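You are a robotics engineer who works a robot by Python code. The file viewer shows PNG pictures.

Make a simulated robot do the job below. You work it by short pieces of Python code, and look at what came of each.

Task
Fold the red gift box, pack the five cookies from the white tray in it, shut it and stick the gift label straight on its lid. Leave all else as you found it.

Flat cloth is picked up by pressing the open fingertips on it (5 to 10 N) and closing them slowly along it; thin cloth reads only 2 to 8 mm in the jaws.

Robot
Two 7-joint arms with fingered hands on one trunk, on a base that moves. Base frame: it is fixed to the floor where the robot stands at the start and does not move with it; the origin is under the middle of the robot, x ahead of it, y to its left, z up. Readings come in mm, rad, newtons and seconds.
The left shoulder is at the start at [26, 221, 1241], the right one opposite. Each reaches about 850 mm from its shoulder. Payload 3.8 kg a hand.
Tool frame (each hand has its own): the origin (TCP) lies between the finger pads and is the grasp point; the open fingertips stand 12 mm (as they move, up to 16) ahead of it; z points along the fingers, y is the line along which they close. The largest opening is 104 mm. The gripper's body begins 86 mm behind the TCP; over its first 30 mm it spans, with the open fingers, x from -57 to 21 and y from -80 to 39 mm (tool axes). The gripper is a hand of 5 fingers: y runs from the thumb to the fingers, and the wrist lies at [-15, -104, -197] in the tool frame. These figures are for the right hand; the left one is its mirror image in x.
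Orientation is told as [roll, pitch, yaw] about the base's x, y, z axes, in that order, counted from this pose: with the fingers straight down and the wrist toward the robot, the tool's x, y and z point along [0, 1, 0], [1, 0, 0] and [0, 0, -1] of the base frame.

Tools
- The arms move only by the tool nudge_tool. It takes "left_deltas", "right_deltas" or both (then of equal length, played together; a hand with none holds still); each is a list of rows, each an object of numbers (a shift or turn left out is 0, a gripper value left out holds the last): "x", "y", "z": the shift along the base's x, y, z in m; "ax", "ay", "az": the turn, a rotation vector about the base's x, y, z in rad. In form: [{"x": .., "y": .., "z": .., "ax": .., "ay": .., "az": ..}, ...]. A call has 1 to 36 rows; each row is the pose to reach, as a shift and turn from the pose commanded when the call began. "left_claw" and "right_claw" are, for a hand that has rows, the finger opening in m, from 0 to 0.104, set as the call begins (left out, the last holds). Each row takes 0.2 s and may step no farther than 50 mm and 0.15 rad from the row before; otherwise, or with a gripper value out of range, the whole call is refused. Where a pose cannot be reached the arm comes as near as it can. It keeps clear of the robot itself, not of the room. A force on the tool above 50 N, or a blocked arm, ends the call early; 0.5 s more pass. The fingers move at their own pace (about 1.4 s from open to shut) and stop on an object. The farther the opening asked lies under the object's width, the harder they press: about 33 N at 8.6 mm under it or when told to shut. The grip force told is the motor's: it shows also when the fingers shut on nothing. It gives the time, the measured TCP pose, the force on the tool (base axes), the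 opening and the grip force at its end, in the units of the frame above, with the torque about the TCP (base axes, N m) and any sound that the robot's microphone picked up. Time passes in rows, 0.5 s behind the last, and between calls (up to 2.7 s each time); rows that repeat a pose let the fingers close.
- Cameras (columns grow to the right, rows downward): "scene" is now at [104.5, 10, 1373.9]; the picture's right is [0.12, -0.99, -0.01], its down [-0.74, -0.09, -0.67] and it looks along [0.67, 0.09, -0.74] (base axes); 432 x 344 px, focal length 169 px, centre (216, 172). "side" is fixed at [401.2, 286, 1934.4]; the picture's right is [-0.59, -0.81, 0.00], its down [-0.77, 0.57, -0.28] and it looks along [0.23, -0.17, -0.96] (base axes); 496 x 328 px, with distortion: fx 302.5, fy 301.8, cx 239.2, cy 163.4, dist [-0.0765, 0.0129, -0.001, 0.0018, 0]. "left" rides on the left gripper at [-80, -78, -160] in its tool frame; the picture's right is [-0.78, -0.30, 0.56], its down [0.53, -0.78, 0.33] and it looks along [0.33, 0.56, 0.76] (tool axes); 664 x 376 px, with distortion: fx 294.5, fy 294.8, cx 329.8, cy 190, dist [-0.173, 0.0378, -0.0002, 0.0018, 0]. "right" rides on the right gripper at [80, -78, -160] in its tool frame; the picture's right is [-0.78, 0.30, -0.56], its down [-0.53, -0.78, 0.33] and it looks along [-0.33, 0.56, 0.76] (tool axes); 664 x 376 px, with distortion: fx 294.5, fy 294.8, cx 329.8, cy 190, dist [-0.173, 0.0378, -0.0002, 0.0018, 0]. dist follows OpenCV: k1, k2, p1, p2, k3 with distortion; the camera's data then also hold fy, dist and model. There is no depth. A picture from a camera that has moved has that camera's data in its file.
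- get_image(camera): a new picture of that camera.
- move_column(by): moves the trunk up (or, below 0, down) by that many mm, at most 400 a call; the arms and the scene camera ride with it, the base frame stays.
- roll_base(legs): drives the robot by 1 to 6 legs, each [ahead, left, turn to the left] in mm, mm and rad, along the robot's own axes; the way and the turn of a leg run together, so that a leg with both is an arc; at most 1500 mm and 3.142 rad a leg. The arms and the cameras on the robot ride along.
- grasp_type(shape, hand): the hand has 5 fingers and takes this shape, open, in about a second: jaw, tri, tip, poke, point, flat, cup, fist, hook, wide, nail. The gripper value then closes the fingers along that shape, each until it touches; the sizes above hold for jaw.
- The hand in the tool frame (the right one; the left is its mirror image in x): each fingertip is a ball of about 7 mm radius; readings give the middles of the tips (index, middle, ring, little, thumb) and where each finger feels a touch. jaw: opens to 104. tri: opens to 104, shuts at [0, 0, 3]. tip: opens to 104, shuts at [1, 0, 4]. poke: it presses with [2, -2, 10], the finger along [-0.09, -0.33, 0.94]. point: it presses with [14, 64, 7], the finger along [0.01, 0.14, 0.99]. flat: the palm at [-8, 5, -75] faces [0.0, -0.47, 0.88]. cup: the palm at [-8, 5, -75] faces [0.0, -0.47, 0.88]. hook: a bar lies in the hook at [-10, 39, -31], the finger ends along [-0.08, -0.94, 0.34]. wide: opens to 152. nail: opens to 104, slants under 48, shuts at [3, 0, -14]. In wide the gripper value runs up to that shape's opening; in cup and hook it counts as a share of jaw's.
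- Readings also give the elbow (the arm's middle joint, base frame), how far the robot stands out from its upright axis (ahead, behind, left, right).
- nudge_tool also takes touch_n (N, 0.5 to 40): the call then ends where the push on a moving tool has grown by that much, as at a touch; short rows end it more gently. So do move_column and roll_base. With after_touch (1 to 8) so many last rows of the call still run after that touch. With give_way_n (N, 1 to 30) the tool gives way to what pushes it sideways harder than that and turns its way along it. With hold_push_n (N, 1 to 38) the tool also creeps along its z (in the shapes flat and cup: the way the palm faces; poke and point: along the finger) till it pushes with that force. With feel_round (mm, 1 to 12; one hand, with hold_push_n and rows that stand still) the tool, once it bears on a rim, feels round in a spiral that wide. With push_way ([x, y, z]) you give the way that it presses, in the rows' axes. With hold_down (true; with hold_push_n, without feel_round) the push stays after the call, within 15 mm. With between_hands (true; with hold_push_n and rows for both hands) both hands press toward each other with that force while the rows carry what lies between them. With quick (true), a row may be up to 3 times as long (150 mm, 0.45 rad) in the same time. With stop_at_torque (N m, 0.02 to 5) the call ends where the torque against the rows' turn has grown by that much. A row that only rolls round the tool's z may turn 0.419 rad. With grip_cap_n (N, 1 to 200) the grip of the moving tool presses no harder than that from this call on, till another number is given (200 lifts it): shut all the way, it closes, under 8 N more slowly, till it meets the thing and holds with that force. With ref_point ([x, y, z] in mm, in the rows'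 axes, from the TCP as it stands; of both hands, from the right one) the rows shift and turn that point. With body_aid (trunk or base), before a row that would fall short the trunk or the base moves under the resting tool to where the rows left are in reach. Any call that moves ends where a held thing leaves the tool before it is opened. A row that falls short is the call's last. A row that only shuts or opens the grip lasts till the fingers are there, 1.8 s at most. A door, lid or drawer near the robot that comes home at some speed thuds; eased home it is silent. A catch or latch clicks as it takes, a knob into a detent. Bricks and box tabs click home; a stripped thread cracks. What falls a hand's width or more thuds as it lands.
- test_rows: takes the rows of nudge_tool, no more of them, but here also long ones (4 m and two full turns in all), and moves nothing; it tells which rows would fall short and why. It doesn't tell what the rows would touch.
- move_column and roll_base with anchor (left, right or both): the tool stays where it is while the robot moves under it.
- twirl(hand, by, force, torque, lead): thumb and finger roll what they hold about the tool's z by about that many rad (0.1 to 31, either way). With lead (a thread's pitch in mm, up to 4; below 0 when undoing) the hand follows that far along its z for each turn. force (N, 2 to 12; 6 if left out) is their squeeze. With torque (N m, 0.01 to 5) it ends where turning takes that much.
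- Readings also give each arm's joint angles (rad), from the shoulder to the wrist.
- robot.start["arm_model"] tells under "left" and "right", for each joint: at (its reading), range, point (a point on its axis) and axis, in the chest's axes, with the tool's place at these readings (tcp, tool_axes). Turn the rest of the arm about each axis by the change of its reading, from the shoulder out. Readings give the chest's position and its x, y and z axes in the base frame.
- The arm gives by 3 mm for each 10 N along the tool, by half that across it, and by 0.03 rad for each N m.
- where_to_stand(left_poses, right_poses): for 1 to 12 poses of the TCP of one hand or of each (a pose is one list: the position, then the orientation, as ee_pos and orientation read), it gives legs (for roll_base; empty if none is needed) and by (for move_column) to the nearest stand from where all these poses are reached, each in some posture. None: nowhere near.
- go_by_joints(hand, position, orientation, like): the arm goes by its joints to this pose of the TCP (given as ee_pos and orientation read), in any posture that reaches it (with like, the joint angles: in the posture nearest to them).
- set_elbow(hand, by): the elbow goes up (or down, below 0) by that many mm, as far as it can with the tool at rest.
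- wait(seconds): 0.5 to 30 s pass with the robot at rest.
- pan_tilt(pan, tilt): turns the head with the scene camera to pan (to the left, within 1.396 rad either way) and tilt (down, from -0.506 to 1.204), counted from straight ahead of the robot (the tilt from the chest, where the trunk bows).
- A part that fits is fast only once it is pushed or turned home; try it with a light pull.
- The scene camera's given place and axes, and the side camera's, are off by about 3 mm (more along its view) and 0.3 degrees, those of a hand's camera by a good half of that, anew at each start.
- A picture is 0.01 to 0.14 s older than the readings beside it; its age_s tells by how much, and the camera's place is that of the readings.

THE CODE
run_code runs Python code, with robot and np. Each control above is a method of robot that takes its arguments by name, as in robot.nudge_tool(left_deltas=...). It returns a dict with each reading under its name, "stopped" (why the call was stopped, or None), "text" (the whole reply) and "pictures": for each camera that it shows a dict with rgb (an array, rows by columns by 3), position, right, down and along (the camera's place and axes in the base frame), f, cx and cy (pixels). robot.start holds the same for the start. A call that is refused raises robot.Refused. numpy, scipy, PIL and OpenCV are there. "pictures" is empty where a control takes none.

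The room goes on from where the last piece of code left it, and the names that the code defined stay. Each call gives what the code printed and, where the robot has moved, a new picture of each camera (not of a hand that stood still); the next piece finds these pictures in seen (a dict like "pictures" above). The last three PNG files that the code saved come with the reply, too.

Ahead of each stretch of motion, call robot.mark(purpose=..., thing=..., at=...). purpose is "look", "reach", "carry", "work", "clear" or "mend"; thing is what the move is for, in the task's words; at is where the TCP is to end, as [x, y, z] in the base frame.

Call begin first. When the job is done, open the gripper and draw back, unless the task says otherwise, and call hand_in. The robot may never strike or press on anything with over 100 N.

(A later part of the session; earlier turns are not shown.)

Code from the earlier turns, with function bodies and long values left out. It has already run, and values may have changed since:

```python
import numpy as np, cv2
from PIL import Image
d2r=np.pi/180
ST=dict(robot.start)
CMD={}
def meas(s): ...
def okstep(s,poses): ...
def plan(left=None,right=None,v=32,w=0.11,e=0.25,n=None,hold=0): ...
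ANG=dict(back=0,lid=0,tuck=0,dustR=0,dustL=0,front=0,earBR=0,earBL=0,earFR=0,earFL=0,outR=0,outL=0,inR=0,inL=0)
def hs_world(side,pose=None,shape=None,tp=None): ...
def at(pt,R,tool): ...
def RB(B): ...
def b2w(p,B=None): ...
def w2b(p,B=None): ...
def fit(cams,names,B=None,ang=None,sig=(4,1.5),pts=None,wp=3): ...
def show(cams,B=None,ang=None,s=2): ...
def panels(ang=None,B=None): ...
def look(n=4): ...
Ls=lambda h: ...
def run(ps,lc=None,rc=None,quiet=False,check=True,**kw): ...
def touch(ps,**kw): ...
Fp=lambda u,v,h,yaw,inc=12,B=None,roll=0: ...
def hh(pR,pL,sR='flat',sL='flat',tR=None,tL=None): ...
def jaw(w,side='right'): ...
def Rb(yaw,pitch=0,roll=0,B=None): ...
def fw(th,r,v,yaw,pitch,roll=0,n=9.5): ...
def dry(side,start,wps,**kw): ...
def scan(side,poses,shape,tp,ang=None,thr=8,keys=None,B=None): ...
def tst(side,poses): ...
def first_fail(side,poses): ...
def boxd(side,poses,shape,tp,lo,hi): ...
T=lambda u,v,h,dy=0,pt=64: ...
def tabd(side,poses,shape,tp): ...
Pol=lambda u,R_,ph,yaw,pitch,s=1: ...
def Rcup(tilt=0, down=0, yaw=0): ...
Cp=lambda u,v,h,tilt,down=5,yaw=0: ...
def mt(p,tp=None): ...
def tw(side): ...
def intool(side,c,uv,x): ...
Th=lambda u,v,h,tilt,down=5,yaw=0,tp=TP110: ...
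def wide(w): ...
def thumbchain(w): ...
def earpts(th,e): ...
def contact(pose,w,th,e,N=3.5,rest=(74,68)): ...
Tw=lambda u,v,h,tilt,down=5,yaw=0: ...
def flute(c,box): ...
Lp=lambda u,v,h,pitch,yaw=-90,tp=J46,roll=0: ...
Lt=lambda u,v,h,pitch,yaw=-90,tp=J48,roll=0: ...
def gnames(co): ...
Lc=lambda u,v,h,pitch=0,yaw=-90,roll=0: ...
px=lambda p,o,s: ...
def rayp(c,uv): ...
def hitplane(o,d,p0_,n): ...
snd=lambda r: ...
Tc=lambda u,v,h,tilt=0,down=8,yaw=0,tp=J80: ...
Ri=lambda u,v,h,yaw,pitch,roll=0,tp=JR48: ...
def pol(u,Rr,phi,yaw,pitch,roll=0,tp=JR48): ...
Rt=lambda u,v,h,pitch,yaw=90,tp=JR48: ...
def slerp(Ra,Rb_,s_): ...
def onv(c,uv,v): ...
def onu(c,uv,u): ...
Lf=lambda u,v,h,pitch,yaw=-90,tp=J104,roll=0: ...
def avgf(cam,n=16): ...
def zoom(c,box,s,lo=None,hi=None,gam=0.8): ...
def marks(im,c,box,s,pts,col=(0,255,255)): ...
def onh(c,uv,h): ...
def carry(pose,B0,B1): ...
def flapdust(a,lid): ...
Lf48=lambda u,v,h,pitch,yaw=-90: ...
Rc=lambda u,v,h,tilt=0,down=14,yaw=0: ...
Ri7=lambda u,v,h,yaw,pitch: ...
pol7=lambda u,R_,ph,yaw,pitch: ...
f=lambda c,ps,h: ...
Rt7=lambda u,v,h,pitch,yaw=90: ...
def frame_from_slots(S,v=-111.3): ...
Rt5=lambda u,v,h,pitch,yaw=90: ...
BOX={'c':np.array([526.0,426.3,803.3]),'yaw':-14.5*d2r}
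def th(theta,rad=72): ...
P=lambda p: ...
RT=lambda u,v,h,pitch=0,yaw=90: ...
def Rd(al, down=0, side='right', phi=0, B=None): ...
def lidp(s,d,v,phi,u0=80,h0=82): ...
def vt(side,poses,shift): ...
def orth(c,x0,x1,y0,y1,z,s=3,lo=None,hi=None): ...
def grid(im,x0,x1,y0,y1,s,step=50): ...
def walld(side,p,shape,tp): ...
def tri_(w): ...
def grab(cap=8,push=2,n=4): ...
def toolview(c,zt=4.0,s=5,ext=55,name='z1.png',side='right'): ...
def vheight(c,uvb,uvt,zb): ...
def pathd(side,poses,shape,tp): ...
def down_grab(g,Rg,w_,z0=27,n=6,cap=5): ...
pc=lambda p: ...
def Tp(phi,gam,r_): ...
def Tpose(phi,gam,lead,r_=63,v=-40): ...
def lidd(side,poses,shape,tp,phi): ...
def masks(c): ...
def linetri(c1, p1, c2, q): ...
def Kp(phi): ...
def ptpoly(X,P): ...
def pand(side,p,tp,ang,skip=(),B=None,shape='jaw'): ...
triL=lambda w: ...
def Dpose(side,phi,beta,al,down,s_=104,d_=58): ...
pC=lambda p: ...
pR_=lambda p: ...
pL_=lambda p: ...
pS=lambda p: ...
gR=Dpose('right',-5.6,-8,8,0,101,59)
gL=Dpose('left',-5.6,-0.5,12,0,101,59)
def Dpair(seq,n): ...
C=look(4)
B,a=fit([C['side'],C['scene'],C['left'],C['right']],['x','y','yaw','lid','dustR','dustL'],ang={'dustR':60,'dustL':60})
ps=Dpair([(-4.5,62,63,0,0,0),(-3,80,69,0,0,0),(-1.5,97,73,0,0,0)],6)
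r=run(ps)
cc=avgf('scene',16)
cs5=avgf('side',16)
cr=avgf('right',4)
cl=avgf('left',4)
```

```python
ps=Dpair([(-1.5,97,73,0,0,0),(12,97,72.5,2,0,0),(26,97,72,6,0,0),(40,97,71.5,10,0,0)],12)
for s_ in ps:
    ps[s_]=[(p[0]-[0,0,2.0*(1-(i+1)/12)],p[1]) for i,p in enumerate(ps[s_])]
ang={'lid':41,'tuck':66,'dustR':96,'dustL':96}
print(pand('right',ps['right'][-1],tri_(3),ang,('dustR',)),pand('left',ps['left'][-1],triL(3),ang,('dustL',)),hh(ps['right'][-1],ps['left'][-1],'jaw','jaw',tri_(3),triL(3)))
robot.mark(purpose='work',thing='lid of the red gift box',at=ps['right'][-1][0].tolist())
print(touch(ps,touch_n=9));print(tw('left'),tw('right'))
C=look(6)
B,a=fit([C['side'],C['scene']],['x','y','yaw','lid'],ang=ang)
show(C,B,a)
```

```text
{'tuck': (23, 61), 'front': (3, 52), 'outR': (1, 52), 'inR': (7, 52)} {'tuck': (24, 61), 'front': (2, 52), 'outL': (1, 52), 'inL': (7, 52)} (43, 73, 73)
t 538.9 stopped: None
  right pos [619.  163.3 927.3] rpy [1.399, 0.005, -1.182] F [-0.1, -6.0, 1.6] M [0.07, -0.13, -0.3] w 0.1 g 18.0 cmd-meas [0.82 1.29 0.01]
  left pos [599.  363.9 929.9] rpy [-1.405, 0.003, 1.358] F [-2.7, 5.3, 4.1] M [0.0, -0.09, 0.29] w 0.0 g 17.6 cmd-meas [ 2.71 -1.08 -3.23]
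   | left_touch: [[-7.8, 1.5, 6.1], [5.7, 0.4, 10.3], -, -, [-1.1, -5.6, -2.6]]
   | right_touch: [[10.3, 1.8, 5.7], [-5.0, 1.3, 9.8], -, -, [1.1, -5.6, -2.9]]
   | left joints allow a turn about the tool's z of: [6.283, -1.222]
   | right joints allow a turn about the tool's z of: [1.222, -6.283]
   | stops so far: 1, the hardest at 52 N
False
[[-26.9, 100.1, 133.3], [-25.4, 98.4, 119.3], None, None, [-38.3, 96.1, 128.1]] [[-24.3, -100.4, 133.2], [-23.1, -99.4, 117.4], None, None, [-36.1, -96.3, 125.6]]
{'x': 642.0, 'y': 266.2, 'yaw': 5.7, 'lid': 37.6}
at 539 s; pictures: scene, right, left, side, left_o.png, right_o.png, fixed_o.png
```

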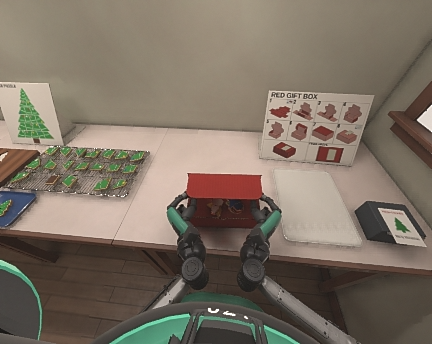

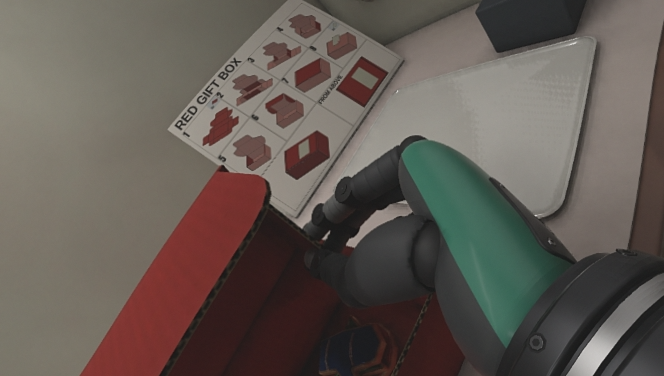

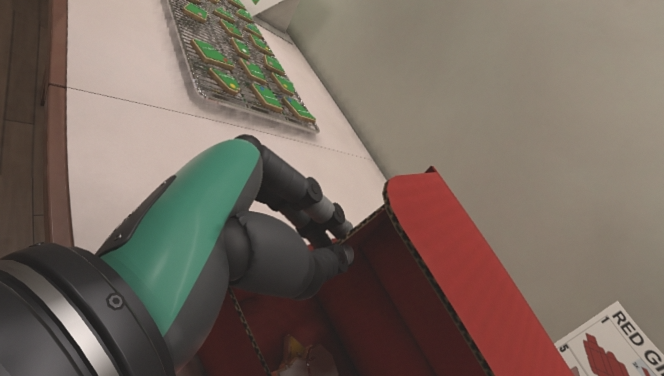

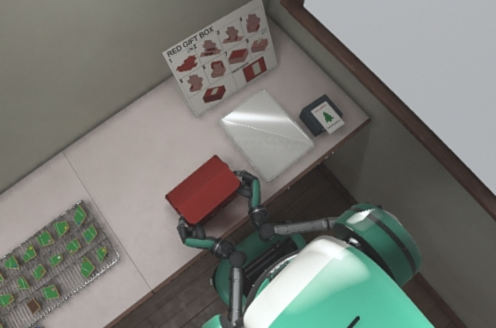

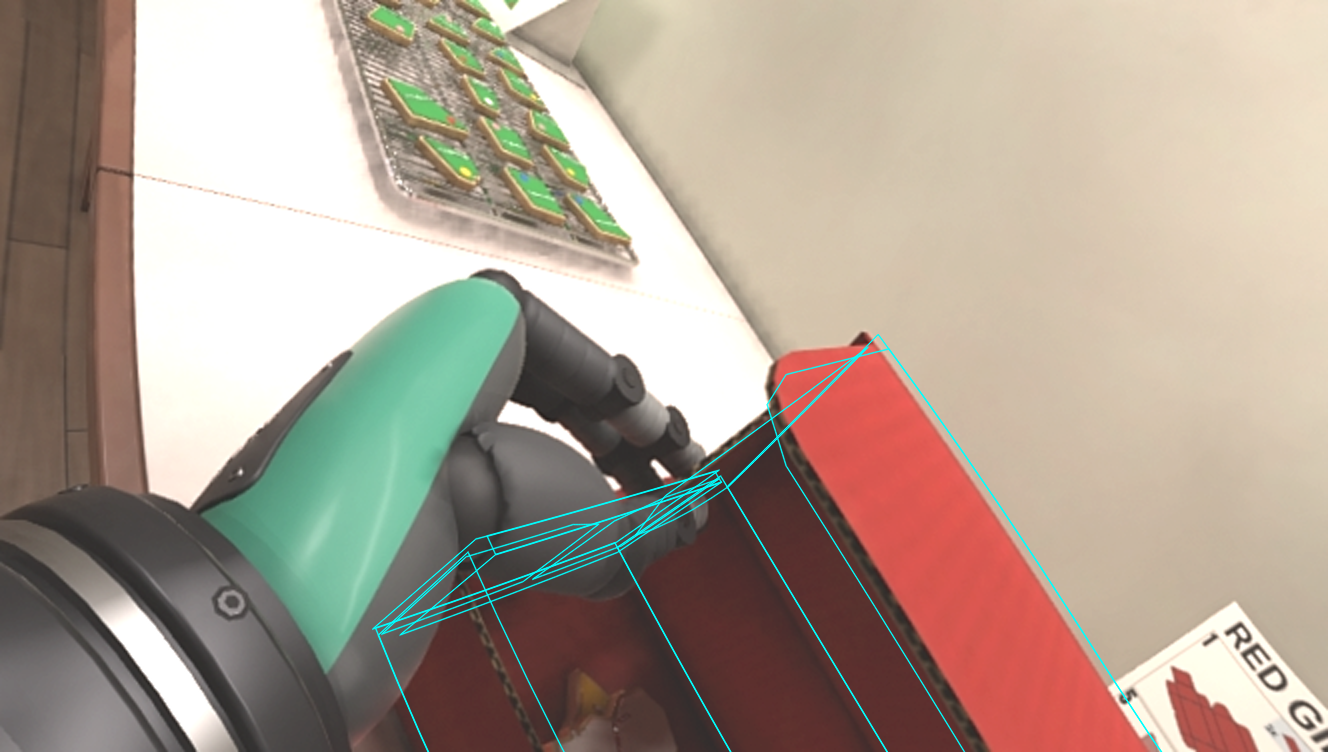

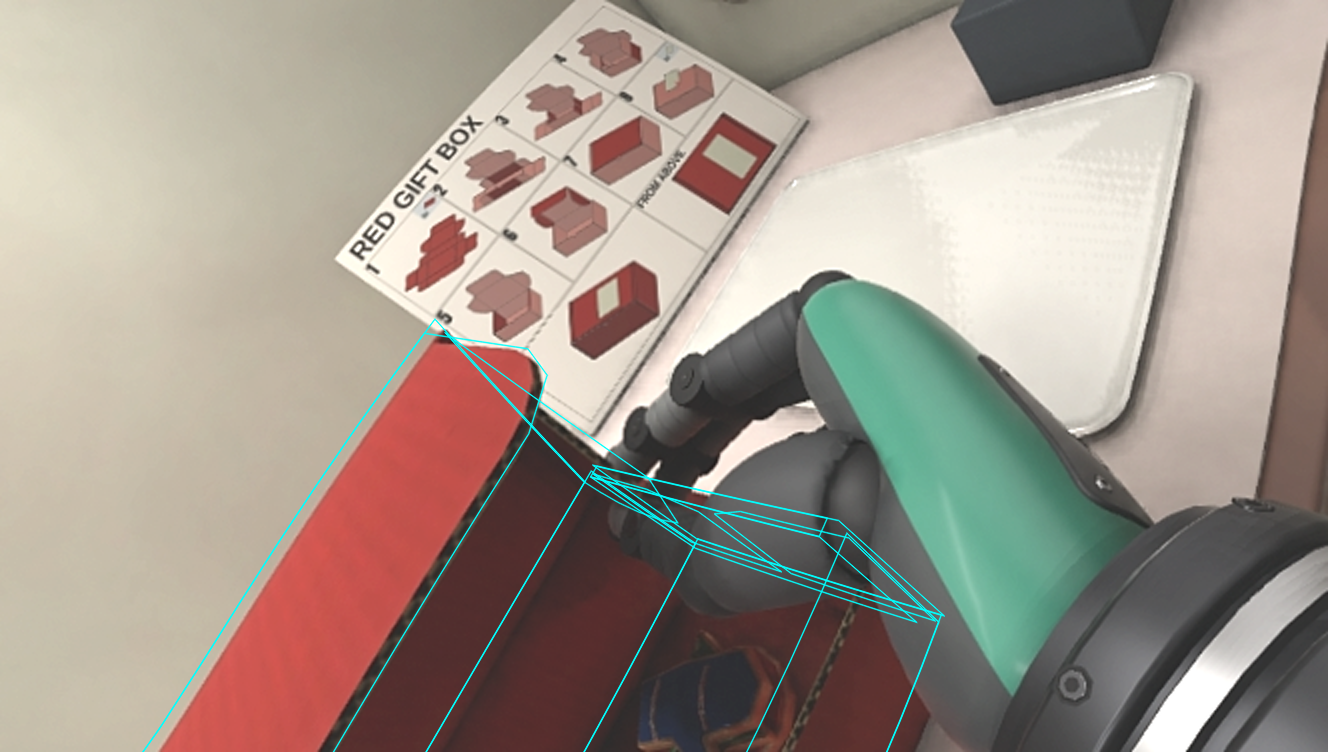

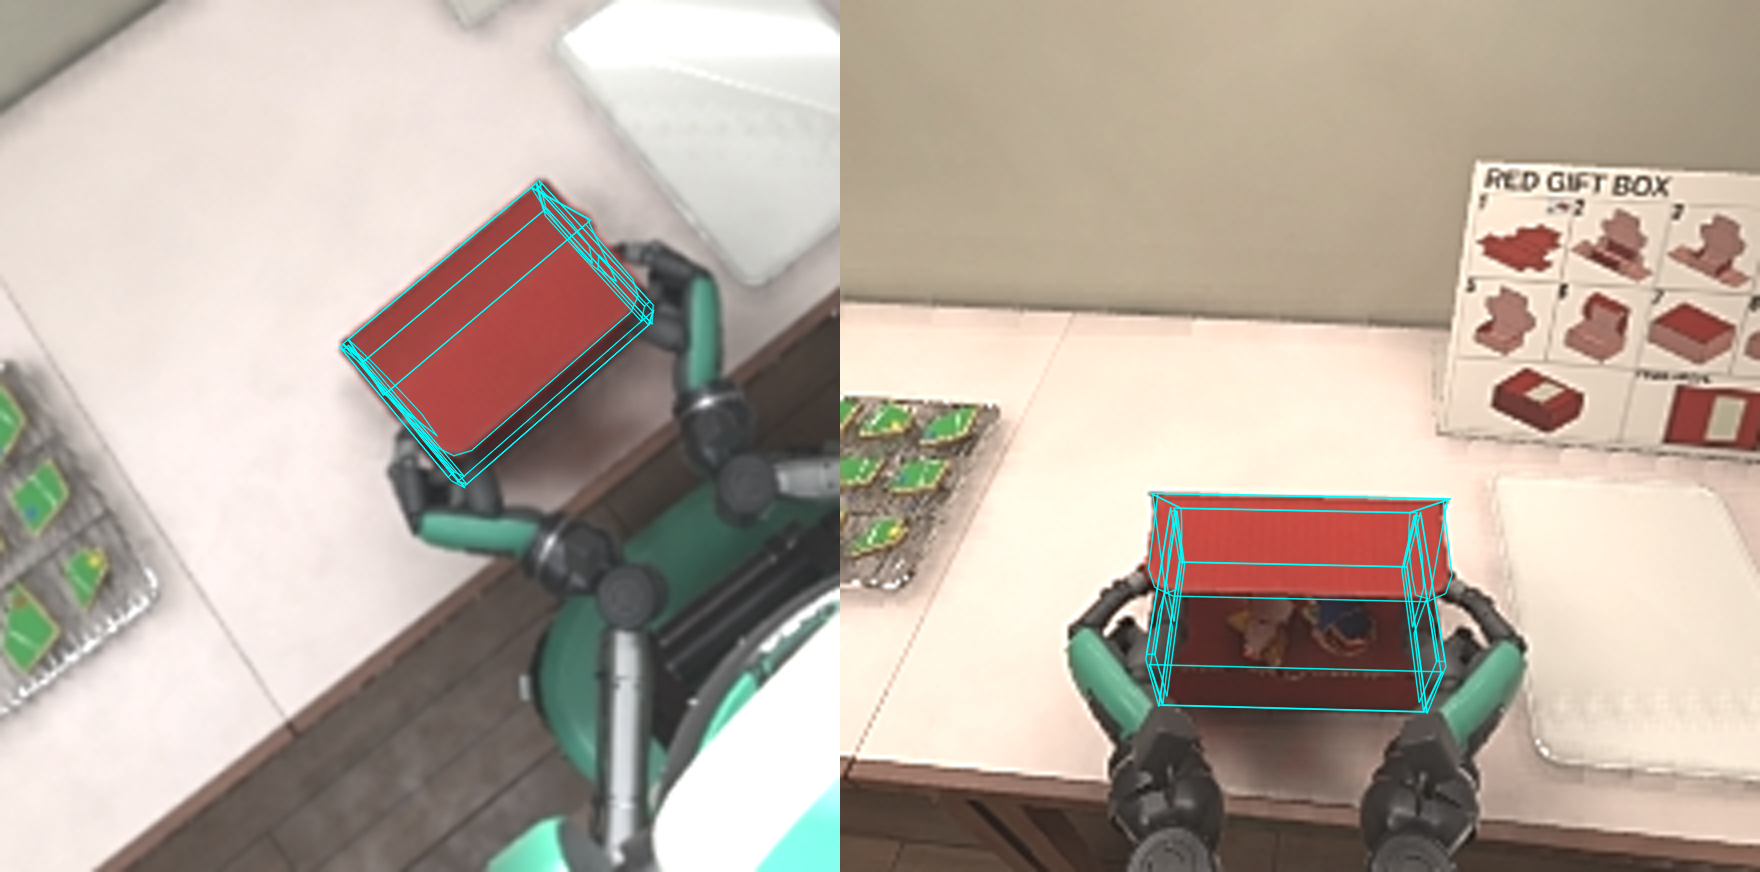

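```python
BOX['c'][:2]=[642,266.3];BOX['yaw']=5.6*d2r;HU,HH=81.,83.5
ANG.update(lid=40,tuck=66,dustR=91,dustL=91)
J80j=jaw(80);print(J80j)
def Ecen(phi,gam,r_):
    s_=(phi+gam)*d2r;return Tp(phi,gam,r_)+8.7*np.array([np.cos(s_),np.sin(s_)])
def Epose(phi,gam,pitch,r_=50,v=-10,off=0):
    s_=(phi+gam)*d2r;c=Ecen(phi,gam,r_)+off*np.array([np.cos(s_),np.sin(s_)])
    return at(b2w([c[0],v,c[1]]),Rb(0,pitch),J80j[4])
ES=[(39,66,2),(43,80,2),(48,93,2),(53,103,2),(58,104,6.5),(63,104,11.5),(67,103,15.5)]
for ph,ga,pi in ES:
    p=Epose(ph,ga,pi);t=mt(p,J80j)
    f=ph*d2r;n_=-(t[0,0]-HU)*np.cos(f)-(t[0,2]-HH)*np.sin(f);s_=-(t[0,0]-HU)*np.sin(f)+(t[0,2]-HH)*np.cos(f)
    print((ph,ga,pi),'thumb',t[4],'finger s,n',round(s_),round(n_,1),'tip',Tp(ph,ga,77).round(),pand('right',p,J80j,{'lid':ph+1,'tuck':ga},('tuck','lid')))
LB=(b2w([100,55,52]),Rb(-90,15,0))
print(pand('left',LB,triL(20),{'lid':40}),mt(LB,triL(20)))
for roll_ in(-12,12):
    LB2=(b2w([100,55,52]),Rb(-90,15,roll_));print(roll_,pand('left',LB2,triL(20),{'lid':40}),w2b(LB2[0]+LB2[1]@[15,-104,-197]).round())
print([hh(Epose(*e),LB,'jaw','jaw',J80j,triL(20))[0] for e in ES])
```

```text
[[  6.    47.     3.23]
 [-11.    47.     4.  ]
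 [-27.77  48.     0.  ]
 [-42.77  46.15 -17.38]
 [  0.   -48.     2.23]]
(39, 66, 2) thumb [-63.3 -10.  194.8] finger s,n 119 -33.2 tip [-87. 179.] {}
(43, 80, 2) thumb [-67.3 -10.  172.5] finger s,n 103 -23.4 tip [-85. 151.] {}
(48, 93, 2) thumb [-68.  -10.  149.8] finger s,n 86 -14.8 tip [-78. 123.] {}
(53, 103, 2) thumb [-66.3 -10.  131. ] finger s,n 72 -8.3 tip [-69. 103.] {}
(58, 104, 6.5) thumb [-69.1 -10.  117.6] finger s,n 70 -7.8 tip [-69.  89.] {}
(63, 104, 11.5) thumb [-71.5 -10.  104.4] finger s,n 70 -7.7 tip [-69.  76.] {'front': (15, 69)}
(67, 103, 15.5) thumb [-73.4 -10.   94. ] finger s,n 71 -7.7 tip [-70.  66.] {'front': (5, 69)}
{'lid': (0, 5), 'dustL': (9, 62), 'back': (0, 5), 'outL': (14, 62), 'inL': (14, 62)} [[ 91.   37.6  52.7]
 [109.6  37.5  52.5]
 [125.   75.5 101.4]
 [136.5  78.2 103.8]
 [100.   71.7  44.6]]
-12 {'lid': (7, 6), 'dustL': (16, 63), 'back': (4, 9), 'outL': (21, 62), 'inL': (21, 63)} [149. 206. 209.]
12 {'lid': (-7, 5), 'dustL': (2, 62), 'back': (-7, 5), 'outL': (9, 62), 'inL': (6, 62)} [ 81. 206. 215.]
[83, 73, 65, 58, 58, 60, 62]
at 539 s; pictures: none, as the robot has not moved
```

```python
import inspect
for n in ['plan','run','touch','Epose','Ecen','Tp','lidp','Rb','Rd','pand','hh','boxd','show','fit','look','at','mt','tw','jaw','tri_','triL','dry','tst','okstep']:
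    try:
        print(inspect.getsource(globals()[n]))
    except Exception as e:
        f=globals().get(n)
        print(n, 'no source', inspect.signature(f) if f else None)
print(BOX,ANG)
print(CMD)
print(ES)
```

```text
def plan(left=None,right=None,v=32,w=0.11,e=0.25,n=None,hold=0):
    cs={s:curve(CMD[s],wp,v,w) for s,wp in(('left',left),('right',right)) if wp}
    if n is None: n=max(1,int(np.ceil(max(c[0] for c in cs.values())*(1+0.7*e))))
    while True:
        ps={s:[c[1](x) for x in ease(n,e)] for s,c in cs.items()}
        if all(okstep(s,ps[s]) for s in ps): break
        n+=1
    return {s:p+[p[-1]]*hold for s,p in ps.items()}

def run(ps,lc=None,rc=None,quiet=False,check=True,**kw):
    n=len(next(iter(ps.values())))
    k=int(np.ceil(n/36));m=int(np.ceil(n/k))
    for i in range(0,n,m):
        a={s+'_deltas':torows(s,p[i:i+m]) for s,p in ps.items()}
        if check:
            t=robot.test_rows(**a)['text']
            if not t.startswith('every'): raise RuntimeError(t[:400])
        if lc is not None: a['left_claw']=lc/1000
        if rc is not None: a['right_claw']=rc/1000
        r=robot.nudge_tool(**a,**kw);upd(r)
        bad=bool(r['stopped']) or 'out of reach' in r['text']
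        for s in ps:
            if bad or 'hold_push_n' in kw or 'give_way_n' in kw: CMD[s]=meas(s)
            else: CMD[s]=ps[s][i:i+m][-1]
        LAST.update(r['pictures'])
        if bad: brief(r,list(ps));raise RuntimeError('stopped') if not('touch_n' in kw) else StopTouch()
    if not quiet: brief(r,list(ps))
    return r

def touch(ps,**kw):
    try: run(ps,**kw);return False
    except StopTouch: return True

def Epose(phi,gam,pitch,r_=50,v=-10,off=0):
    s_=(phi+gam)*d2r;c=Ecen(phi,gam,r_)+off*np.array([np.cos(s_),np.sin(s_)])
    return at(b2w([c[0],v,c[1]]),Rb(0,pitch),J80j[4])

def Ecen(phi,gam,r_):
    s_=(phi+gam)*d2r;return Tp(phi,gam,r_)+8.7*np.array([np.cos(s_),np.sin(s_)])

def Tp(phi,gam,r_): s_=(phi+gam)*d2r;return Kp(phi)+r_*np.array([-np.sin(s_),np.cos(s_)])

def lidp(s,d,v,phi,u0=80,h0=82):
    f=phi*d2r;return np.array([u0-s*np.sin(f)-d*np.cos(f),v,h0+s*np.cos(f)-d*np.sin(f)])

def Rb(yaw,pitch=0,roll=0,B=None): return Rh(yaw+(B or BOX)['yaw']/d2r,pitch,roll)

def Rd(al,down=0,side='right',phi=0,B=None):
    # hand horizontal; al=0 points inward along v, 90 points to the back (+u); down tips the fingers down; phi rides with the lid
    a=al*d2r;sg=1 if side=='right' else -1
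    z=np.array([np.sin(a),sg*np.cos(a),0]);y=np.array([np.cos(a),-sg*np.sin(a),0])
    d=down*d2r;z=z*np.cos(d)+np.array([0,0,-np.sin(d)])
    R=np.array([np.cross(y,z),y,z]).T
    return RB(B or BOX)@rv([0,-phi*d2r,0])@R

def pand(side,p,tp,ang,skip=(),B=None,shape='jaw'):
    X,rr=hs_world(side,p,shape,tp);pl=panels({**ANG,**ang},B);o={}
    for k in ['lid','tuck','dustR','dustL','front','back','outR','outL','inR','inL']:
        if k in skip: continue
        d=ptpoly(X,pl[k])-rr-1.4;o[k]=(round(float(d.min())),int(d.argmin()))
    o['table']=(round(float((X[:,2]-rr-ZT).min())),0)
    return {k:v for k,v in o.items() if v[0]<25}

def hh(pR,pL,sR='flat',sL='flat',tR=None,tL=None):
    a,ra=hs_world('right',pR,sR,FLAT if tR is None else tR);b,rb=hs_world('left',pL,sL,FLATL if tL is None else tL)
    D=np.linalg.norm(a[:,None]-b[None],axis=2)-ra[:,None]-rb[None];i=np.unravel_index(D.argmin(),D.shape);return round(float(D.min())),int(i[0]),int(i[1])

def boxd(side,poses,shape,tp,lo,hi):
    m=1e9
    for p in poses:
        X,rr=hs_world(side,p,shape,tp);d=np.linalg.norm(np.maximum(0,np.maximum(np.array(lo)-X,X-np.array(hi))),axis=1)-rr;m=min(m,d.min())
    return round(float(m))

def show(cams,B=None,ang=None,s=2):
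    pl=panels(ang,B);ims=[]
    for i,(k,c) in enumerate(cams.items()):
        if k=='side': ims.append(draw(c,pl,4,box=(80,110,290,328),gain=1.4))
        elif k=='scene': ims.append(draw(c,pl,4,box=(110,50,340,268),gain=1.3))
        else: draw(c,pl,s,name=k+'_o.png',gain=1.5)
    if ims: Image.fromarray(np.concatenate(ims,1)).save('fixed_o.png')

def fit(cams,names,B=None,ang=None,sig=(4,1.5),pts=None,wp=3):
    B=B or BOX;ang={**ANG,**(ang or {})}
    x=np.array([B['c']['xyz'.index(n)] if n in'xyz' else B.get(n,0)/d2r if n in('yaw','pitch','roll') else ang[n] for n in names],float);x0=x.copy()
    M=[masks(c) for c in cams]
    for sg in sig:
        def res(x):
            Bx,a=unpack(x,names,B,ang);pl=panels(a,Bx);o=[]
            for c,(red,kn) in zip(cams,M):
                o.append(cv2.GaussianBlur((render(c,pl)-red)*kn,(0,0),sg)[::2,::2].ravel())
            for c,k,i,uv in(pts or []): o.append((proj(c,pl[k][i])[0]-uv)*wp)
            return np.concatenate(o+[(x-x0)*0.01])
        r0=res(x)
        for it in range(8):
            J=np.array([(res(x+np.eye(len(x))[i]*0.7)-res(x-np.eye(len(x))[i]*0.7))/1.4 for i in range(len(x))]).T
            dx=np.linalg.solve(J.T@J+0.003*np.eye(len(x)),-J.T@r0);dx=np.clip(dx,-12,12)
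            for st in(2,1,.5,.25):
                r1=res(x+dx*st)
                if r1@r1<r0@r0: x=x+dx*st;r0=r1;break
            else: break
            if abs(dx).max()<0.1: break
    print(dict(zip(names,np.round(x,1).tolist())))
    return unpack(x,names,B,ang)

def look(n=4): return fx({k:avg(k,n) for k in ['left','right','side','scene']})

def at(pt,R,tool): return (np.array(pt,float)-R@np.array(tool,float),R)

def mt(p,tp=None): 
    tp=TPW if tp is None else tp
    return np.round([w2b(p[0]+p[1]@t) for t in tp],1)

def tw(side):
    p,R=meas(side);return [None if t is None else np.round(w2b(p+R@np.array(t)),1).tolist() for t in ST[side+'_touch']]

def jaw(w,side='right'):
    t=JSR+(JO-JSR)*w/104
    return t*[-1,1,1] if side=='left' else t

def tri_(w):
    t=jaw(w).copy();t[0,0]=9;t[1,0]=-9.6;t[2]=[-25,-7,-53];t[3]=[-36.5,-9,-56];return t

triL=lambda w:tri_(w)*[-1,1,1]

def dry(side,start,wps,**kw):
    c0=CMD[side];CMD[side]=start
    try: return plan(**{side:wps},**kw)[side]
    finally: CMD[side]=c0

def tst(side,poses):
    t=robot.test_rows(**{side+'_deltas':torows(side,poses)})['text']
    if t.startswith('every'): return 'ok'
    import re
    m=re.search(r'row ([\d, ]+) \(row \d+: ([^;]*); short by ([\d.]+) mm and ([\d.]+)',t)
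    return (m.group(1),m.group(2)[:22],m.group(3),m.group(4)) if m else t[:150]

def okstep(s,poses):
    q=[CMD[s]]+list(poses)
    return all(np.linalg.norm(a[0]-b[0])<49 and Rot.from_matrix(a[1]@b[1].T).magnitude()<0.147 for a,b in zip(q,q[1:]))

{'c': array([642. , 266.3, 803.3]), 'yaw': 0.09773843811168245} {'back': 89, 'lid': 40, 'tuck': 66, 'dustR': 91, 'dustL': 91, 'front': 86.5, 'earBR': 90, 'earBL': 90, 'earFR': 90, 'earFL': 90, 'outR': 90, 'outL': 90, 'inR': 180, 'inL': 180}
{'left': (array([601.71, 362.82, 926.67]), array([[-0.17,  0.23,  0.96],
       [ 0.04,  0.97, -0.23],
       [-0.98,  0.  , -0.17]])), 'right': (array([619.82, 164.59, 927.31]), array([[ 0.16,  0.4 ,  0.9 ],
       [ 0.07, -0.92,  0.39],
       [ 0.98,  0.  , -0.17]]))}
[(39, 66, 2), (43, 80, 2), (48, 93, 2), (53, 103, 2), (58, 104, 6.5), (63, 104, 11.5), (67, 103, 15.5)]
at 539 s; pictures: none, as the robot has not moved
```

```python
C=look(4)
show(C)
print(ST['left_touch'],ST['right_touch'])
print({k:ST[k] for k in ST if 'force' in k or 'open' in k or 'joint' in k})
print(mt(CMD['right'],tri_(3)));print(mt(CMD['left'],triL(3)))
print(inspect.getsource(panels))
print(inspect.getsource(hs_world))
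```

```text
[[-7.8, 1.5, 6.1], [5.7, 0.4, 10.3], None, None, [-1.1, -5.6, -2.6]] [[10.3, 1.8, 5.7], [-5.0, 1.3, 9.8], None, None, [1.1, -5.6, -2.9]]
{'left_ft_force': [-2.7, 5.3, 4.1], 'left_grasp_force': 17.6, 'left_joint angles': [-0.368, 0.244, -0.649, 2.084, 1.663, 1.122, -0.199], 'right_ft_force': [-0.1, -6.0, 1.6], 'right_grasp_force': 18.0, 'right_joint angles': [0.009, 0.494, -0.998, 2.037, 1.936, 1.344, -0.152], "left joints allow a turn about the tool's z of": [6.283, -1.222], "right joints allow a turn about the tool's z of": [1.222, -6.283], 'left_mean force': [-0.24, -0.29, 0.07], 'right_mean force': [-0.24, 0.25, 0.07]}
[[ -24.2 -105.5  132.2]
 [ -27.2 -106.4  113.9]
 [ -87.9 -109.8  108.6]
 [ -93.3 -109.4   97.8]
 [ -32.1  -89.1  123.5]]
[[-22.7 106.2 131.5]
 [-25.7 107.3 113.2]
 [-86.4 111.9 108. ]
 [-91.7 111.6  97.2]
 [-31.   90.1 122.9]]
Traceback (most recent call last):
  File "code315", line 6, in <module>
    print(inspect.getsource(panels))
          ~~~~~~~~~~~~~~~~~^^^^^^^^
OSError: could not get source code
at 539 s; pictures: left_o.png, right_o.png, fixed_o.png
```

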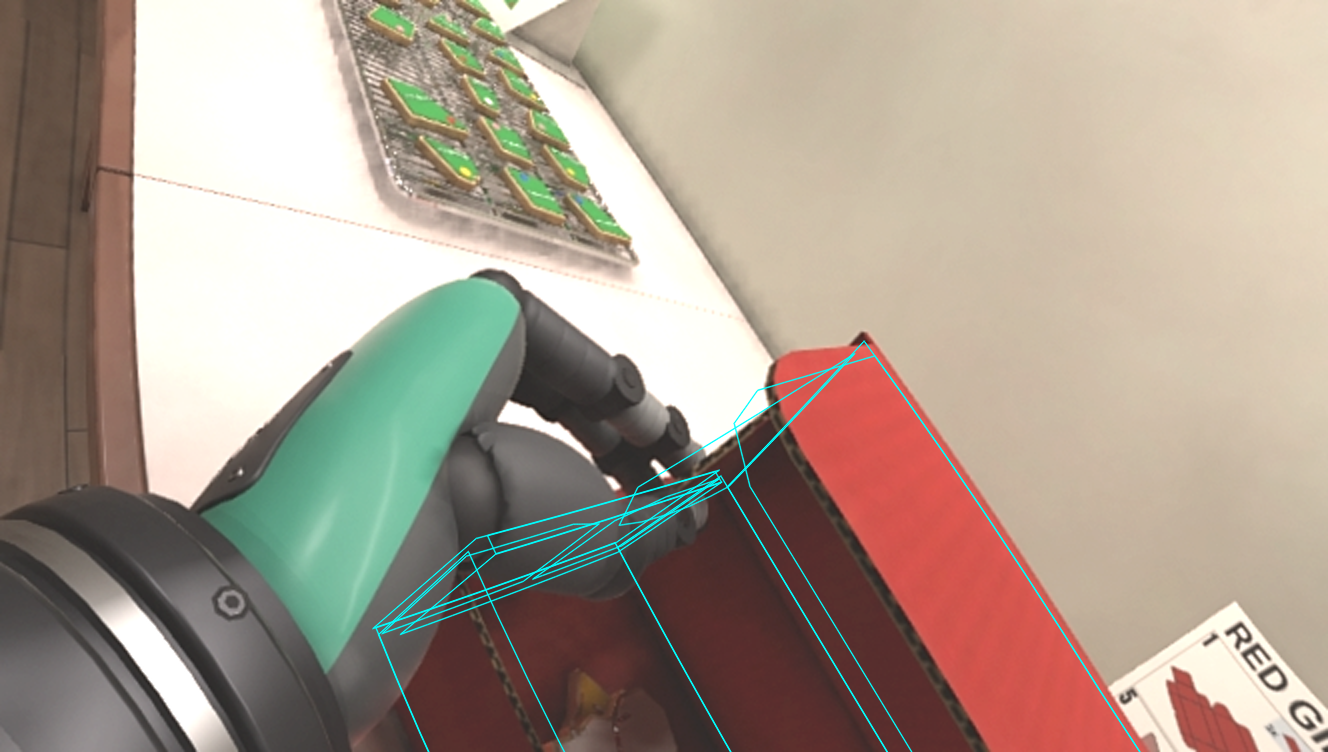

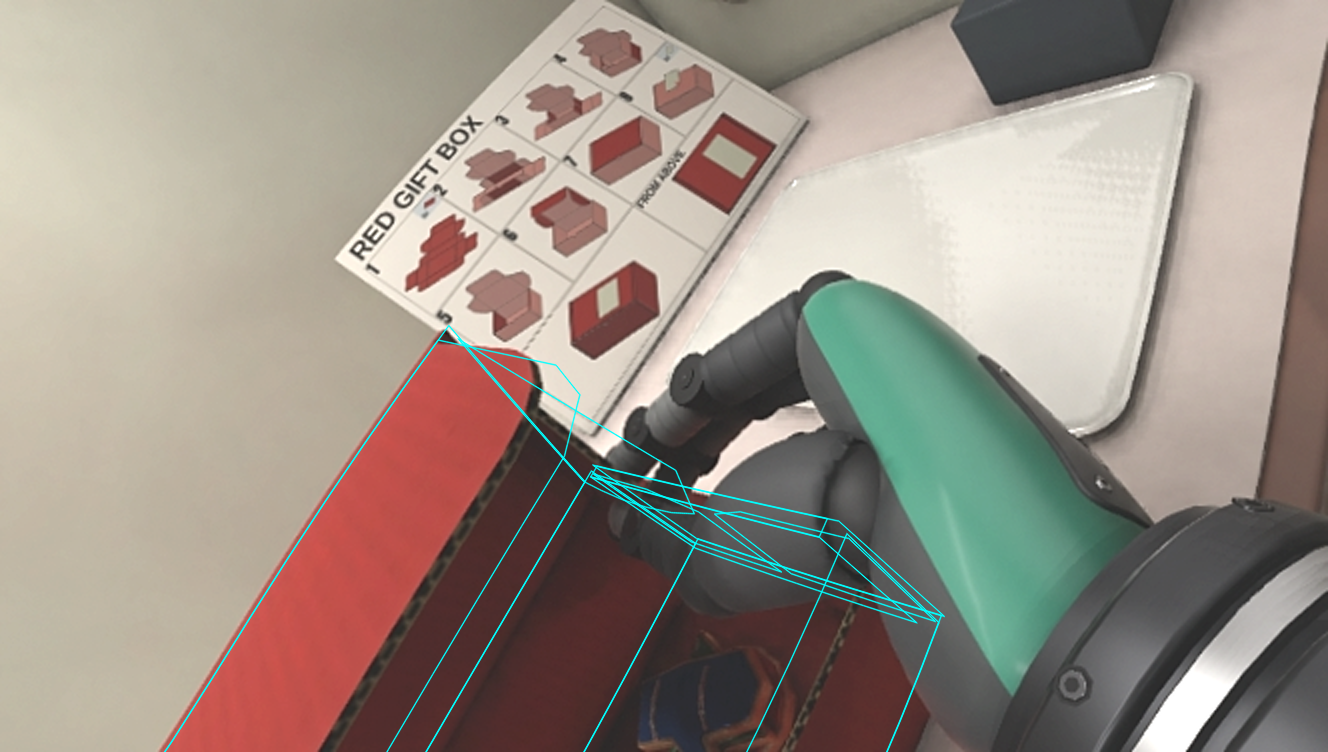

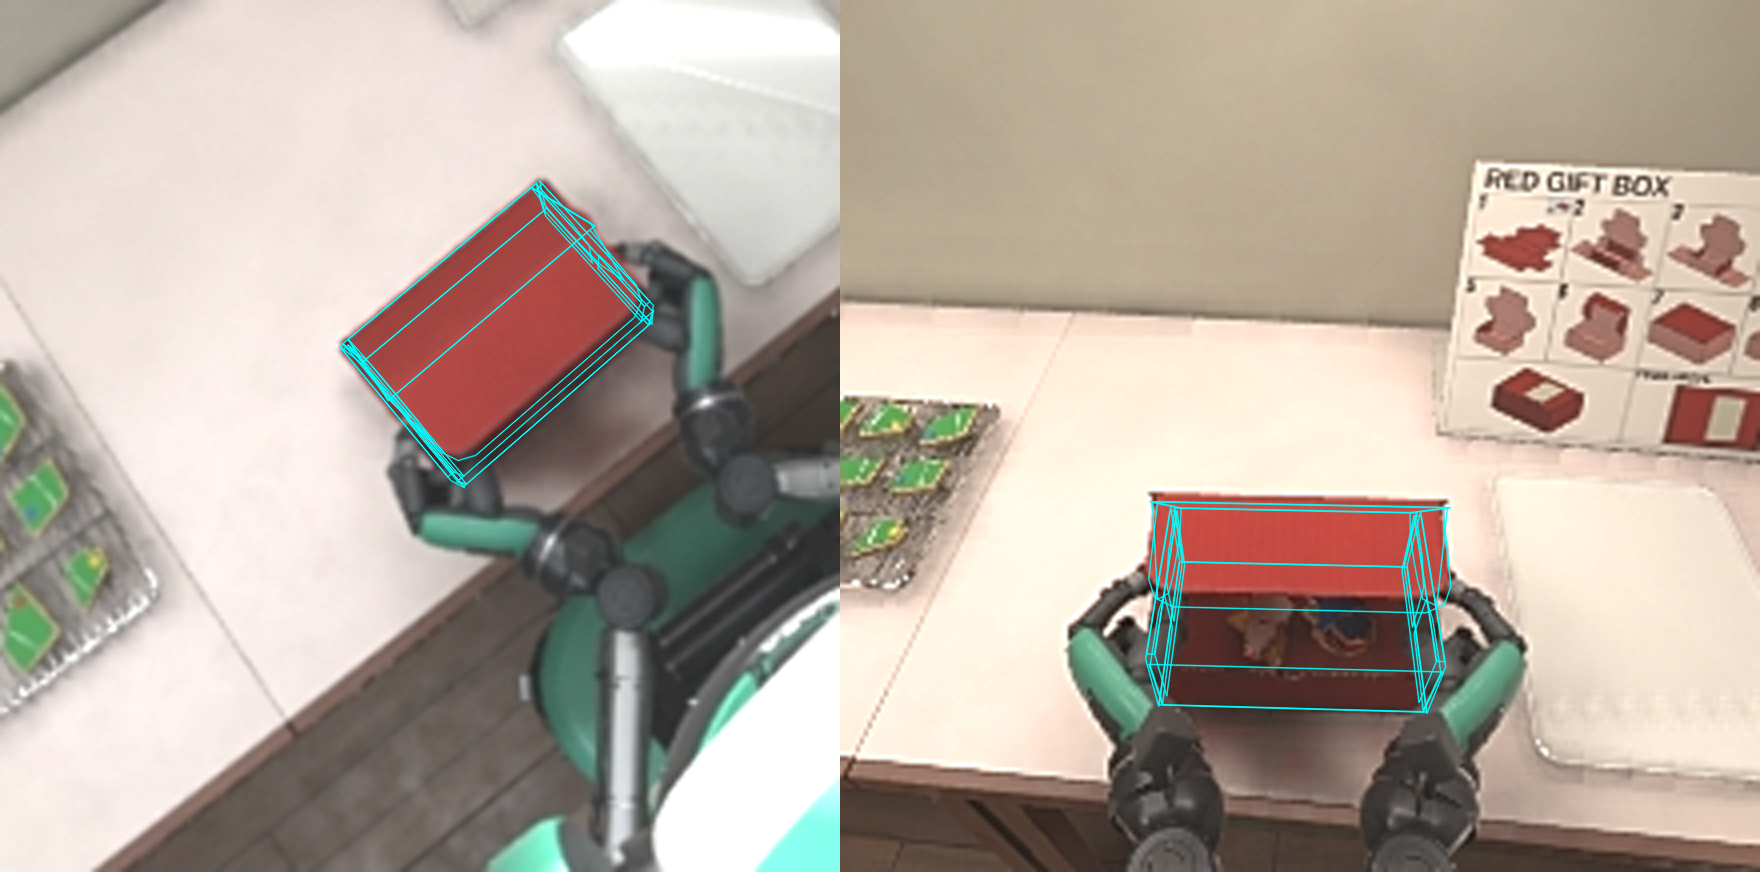

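```python
for ph in (20,30,39):
    pl=panels({**ANG,'lid':ph})
    print(ph,np.round([w2b(p) for p in pl['dustR']]).tolist())
pl=panels(ANG)
for k in ['tuck','lid','inR','outR','front']: print(k,np.round([w2b(p) for p in pl[k]]).tolist())
def sh(p,d): return (p[0]+RB(BOX)@np.array(d,float),p[1])
for side,sg,tf in (('right',-1,tri_),('left',1,triL)):
    for d,w in [((0,0,0),3),((0,4*sg,3),12),((0,7*sg,4),30),((-15,7*sg,5),30),((-30,8*sg,6),30),((-45,12*sg,8),30),((-60,25*sg,10),30),((-65,50*sg,12),30)]:
        p=sh(CMD[side],d);print(side,d,w,pand(side,p,tf(w),{'lid':39,'tuck':62}),mt(p,tf(w))[[0,1,4]].round().tolist())
```

```text
20 [[79.0, -108.0, 86.0], [67.0, -107.0, 84.0], [50.0, -107.0, 86.0], [30.0, -107.0, 94.0], [8.0, -106.0, 107.0], [-12.0, -106.0, 123.0], [-29.0, -106.0, 172.0], [32.0, -108.0, 220.0]]
30 [[78.0, -108.0, 86.0], [67.0, -107.0, 82.0], [50.0, -107.0, 81.0], [29.0, -107.0, 85.0], [5.0, -106.0, 94.0], [-18.0, -106.0, 107.0], [-42.0, -106.0, 152.0], [9.0, -107.0, 210.0]]
39 [[78.0, -108.0, 86.0], [67.0, -107.0, 80.0], [51.0, -107.0, 76.0], [30.0, -107.0, 77.0], [4.0, -106.0, 83.0], [-20.0, -106.0, 92.0], [-51.0, -106.0, 132.0], [-9.0, -108.0, 197.0]]
tuck [[-16.0, -102.0, 201.0], [-73.0, -102.0, 186.0], [-85.0, -97.0, 183.0], [-91.0, -84.0, 181.0], [-91.0, 84.0, 181.0], [-85.0, 97.0, 183.0], [-73.0, 102.0, 186.0], [-16.0, 102.0, 201.0]]
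lid [[79.0, -108.0, 84.0], [-16.0, -108.0, 201.0], [-16.0, 108.0, 201.0], [79.0, 108.0, 84.0]]
inR [[-75.0, -111.0, 85.0], [-71.0, -111.0, 4.0], [71.0, -111.0, 4.0], [74.0, -111.0, 85.0]]
outR [[-79.0, -118.0, 0.0], [-79.0, -118.0, 85.0], [79.0, -118.0, 85.0], [79.0, -118.0, 0.0]]
front [[-78.0, 114.0, 0.0], [-83.0, 115.0, 84.0], [-83.0, -115.0, 84.0], [-78.0, -115.0, 0.0]]
right (0, 0, 0) 3 {'dustR': (-9, 24), 'front': (2, 52), 'outR': (1, 51), 'inR': (7, 52)} [[-24.0, -106.0, 132.0], [-27.0, -106.0, 114.0], [-32.0, -89.0, 124.0]]
right (0, -4, 3) 12 {'dustR': (-2, 9), 'front': (7, 52), 'outR': (5, 52), 'inR': (11, 52)} [[-23.0, -114.0, 135.0], [-26.0, -115.0, 117.0], [-34.0, -89.0, 126.0]]
right (0, -7, 4) 30 {'dustR': (10, 9), 'front': (10, 53), 'outR': (8, 52), 'inR': (13, 52)} [[-20.0, -125.0, 136.0], [-23.0, -126.0, 118.0], [-36.0, -83.0, 128.0]]
right (-15, -7, 5) 30 {'dustR': (10, 9), 'front': (16, 51), 'outR': (15, 51), 'inR': (22, 51)} [[-35.0, -125.0, 137.0], [-38.0, -126.0, 119.0], [-52.0, -83.0, 128.0]]
right (-30, -8, 6) 30 {'dustR': (11, 9)} [[-50.0, -126.0, 138.0], [-53.0, -127.0, 120.0], [-66.0, -84.0, 130.0]]
right (-45, -12, 8) 30 {'dustR': (20, 9)} [[-65.0, -130.0, 140.0], [-68.0, -131.0, 122.0], [-82.0, -88.0, 132.0]]
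right (-60, -25, 10) 30 {} [[-80.0, -143.0, 142.0], [-83.0, -144.0, 124.0], [-96.0, -101.0, 134.0]]
right (-65, -50, 12) 30 {} [[-85.0, -168.0, 144.0], [-88.0, -169.0, 126.0], [-102.0, -126.0, 136.0]]
left (0, 0, 0) 3 {'dustL': (-9, 9), 'front': (3, 52), 'outL': (1, 52), 'inL': (7, 52)} [[-23.0, 106.0, 132.0], [-26.0, 107.0, 113.0], [-31.0, 90.0, 123.0]]
left (0, 4, 3) 12 {'dustL': (-1, 9), 'front': (7, 53), 'outL': (5, 52), 'inL': (11, 52)} [[-21.0, 114.0, 135.0], [-24.0, 116.0, 116.0], [-33.0, 90.0, 126.0]]
left (0, 7, 4) 30 {'dustL': (9, 67), 'front': (9, 53), 'outL': (8, 52), 'inL': (14, 53)} [[-18.0, 126.0, 136.0], [-21.0, 127.0, 117.0], [-36.0, 84.0, 127.0]]
left (-15, 7, 5) 30 {'dustL': (11, 9), 'front': (16, 51), 'outL': (15, 51), 'inL': (22, 51)} [[-34.0, 126.0, 137.0], [-36.0, 127.0, 118.0], [-51.0, 84.0, 128.0]]
left (-30, 8, 6) 30 {'dustL': (12, 9)} [[-48.0, 127.0, 138.0], [-51.0, 128.0, 119.0], [-66.0, 85.0, 129.0]]
left (-45, 12, 8) 30 {'dustL': (20, 9)} [[-64.0, 131.0, 140.0], [-66.0, 132.0, 121.0], [-81.0, 89.0, 131.0]]
left (-60, 25, 10) 30 {} [[-78.0, 144.0, 142.0], [-81.0, 145.0, 123.0], [-96.0, 102.0, 133.0]]
left (-65, 50, 12) 30 {} [[-84.0, 169.0, 144.0], [-86.0, 170.0, 125.0], [-101.0, 127.0, 135.0]]
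at 539 s; pictures: none, as the robot has not moved
```

```python
c0={s:CMD[s] for s in CMD}
ps={}
for side,sg in (('right',-1),('left',1)):
    ps[side]=[sh(c0[side],d) for d in [(0,2*sg,2),(0,5*sg,4),(-3,7*sg,5),(-14,8*sg,5),(-30,10*sg,6),(-45,14*sg,8),(-54,24*sg,10)]]
robot.mark(purpose='clear',thing='dust flaps of the red gift box',at=ps['right'][-1][0].tolist())
r=run(ps,lc=30,rc=30,grip_cap_n=18)
C=look(4);show(C)
```

```text
t 541.0 stopped: None
  right pos [567.7 135.5 936.1] rpy [1.396, 0.003, -1.168] F [-0.3, 0.4, 0.2] M [-0.02, -0.03, -0.06] w 30.5 g 0.1 cmd-meas [ 0.72 -0.06  1.21]
  left pos [545.2 383.8 938.8] rpy [-1.395, 0.004, 1.343] F [0.4, -0.1, 0.7] M [0.01, 0.02, 0.0] w 28.3 g 0.0 cmd-meas [ 0.43 -2.36 -2.13]
   | left joints allow a turn about the tool's z of: [3.665, -0.873]
   | right joints allow a turn about the tool's z of: [1.222, -4.363]
   | stops so far: 1, the hardest at 52 N
at 541 s; pictures: scene, right, left, side, left_o.png, right_o.png, fixed_o.png
```

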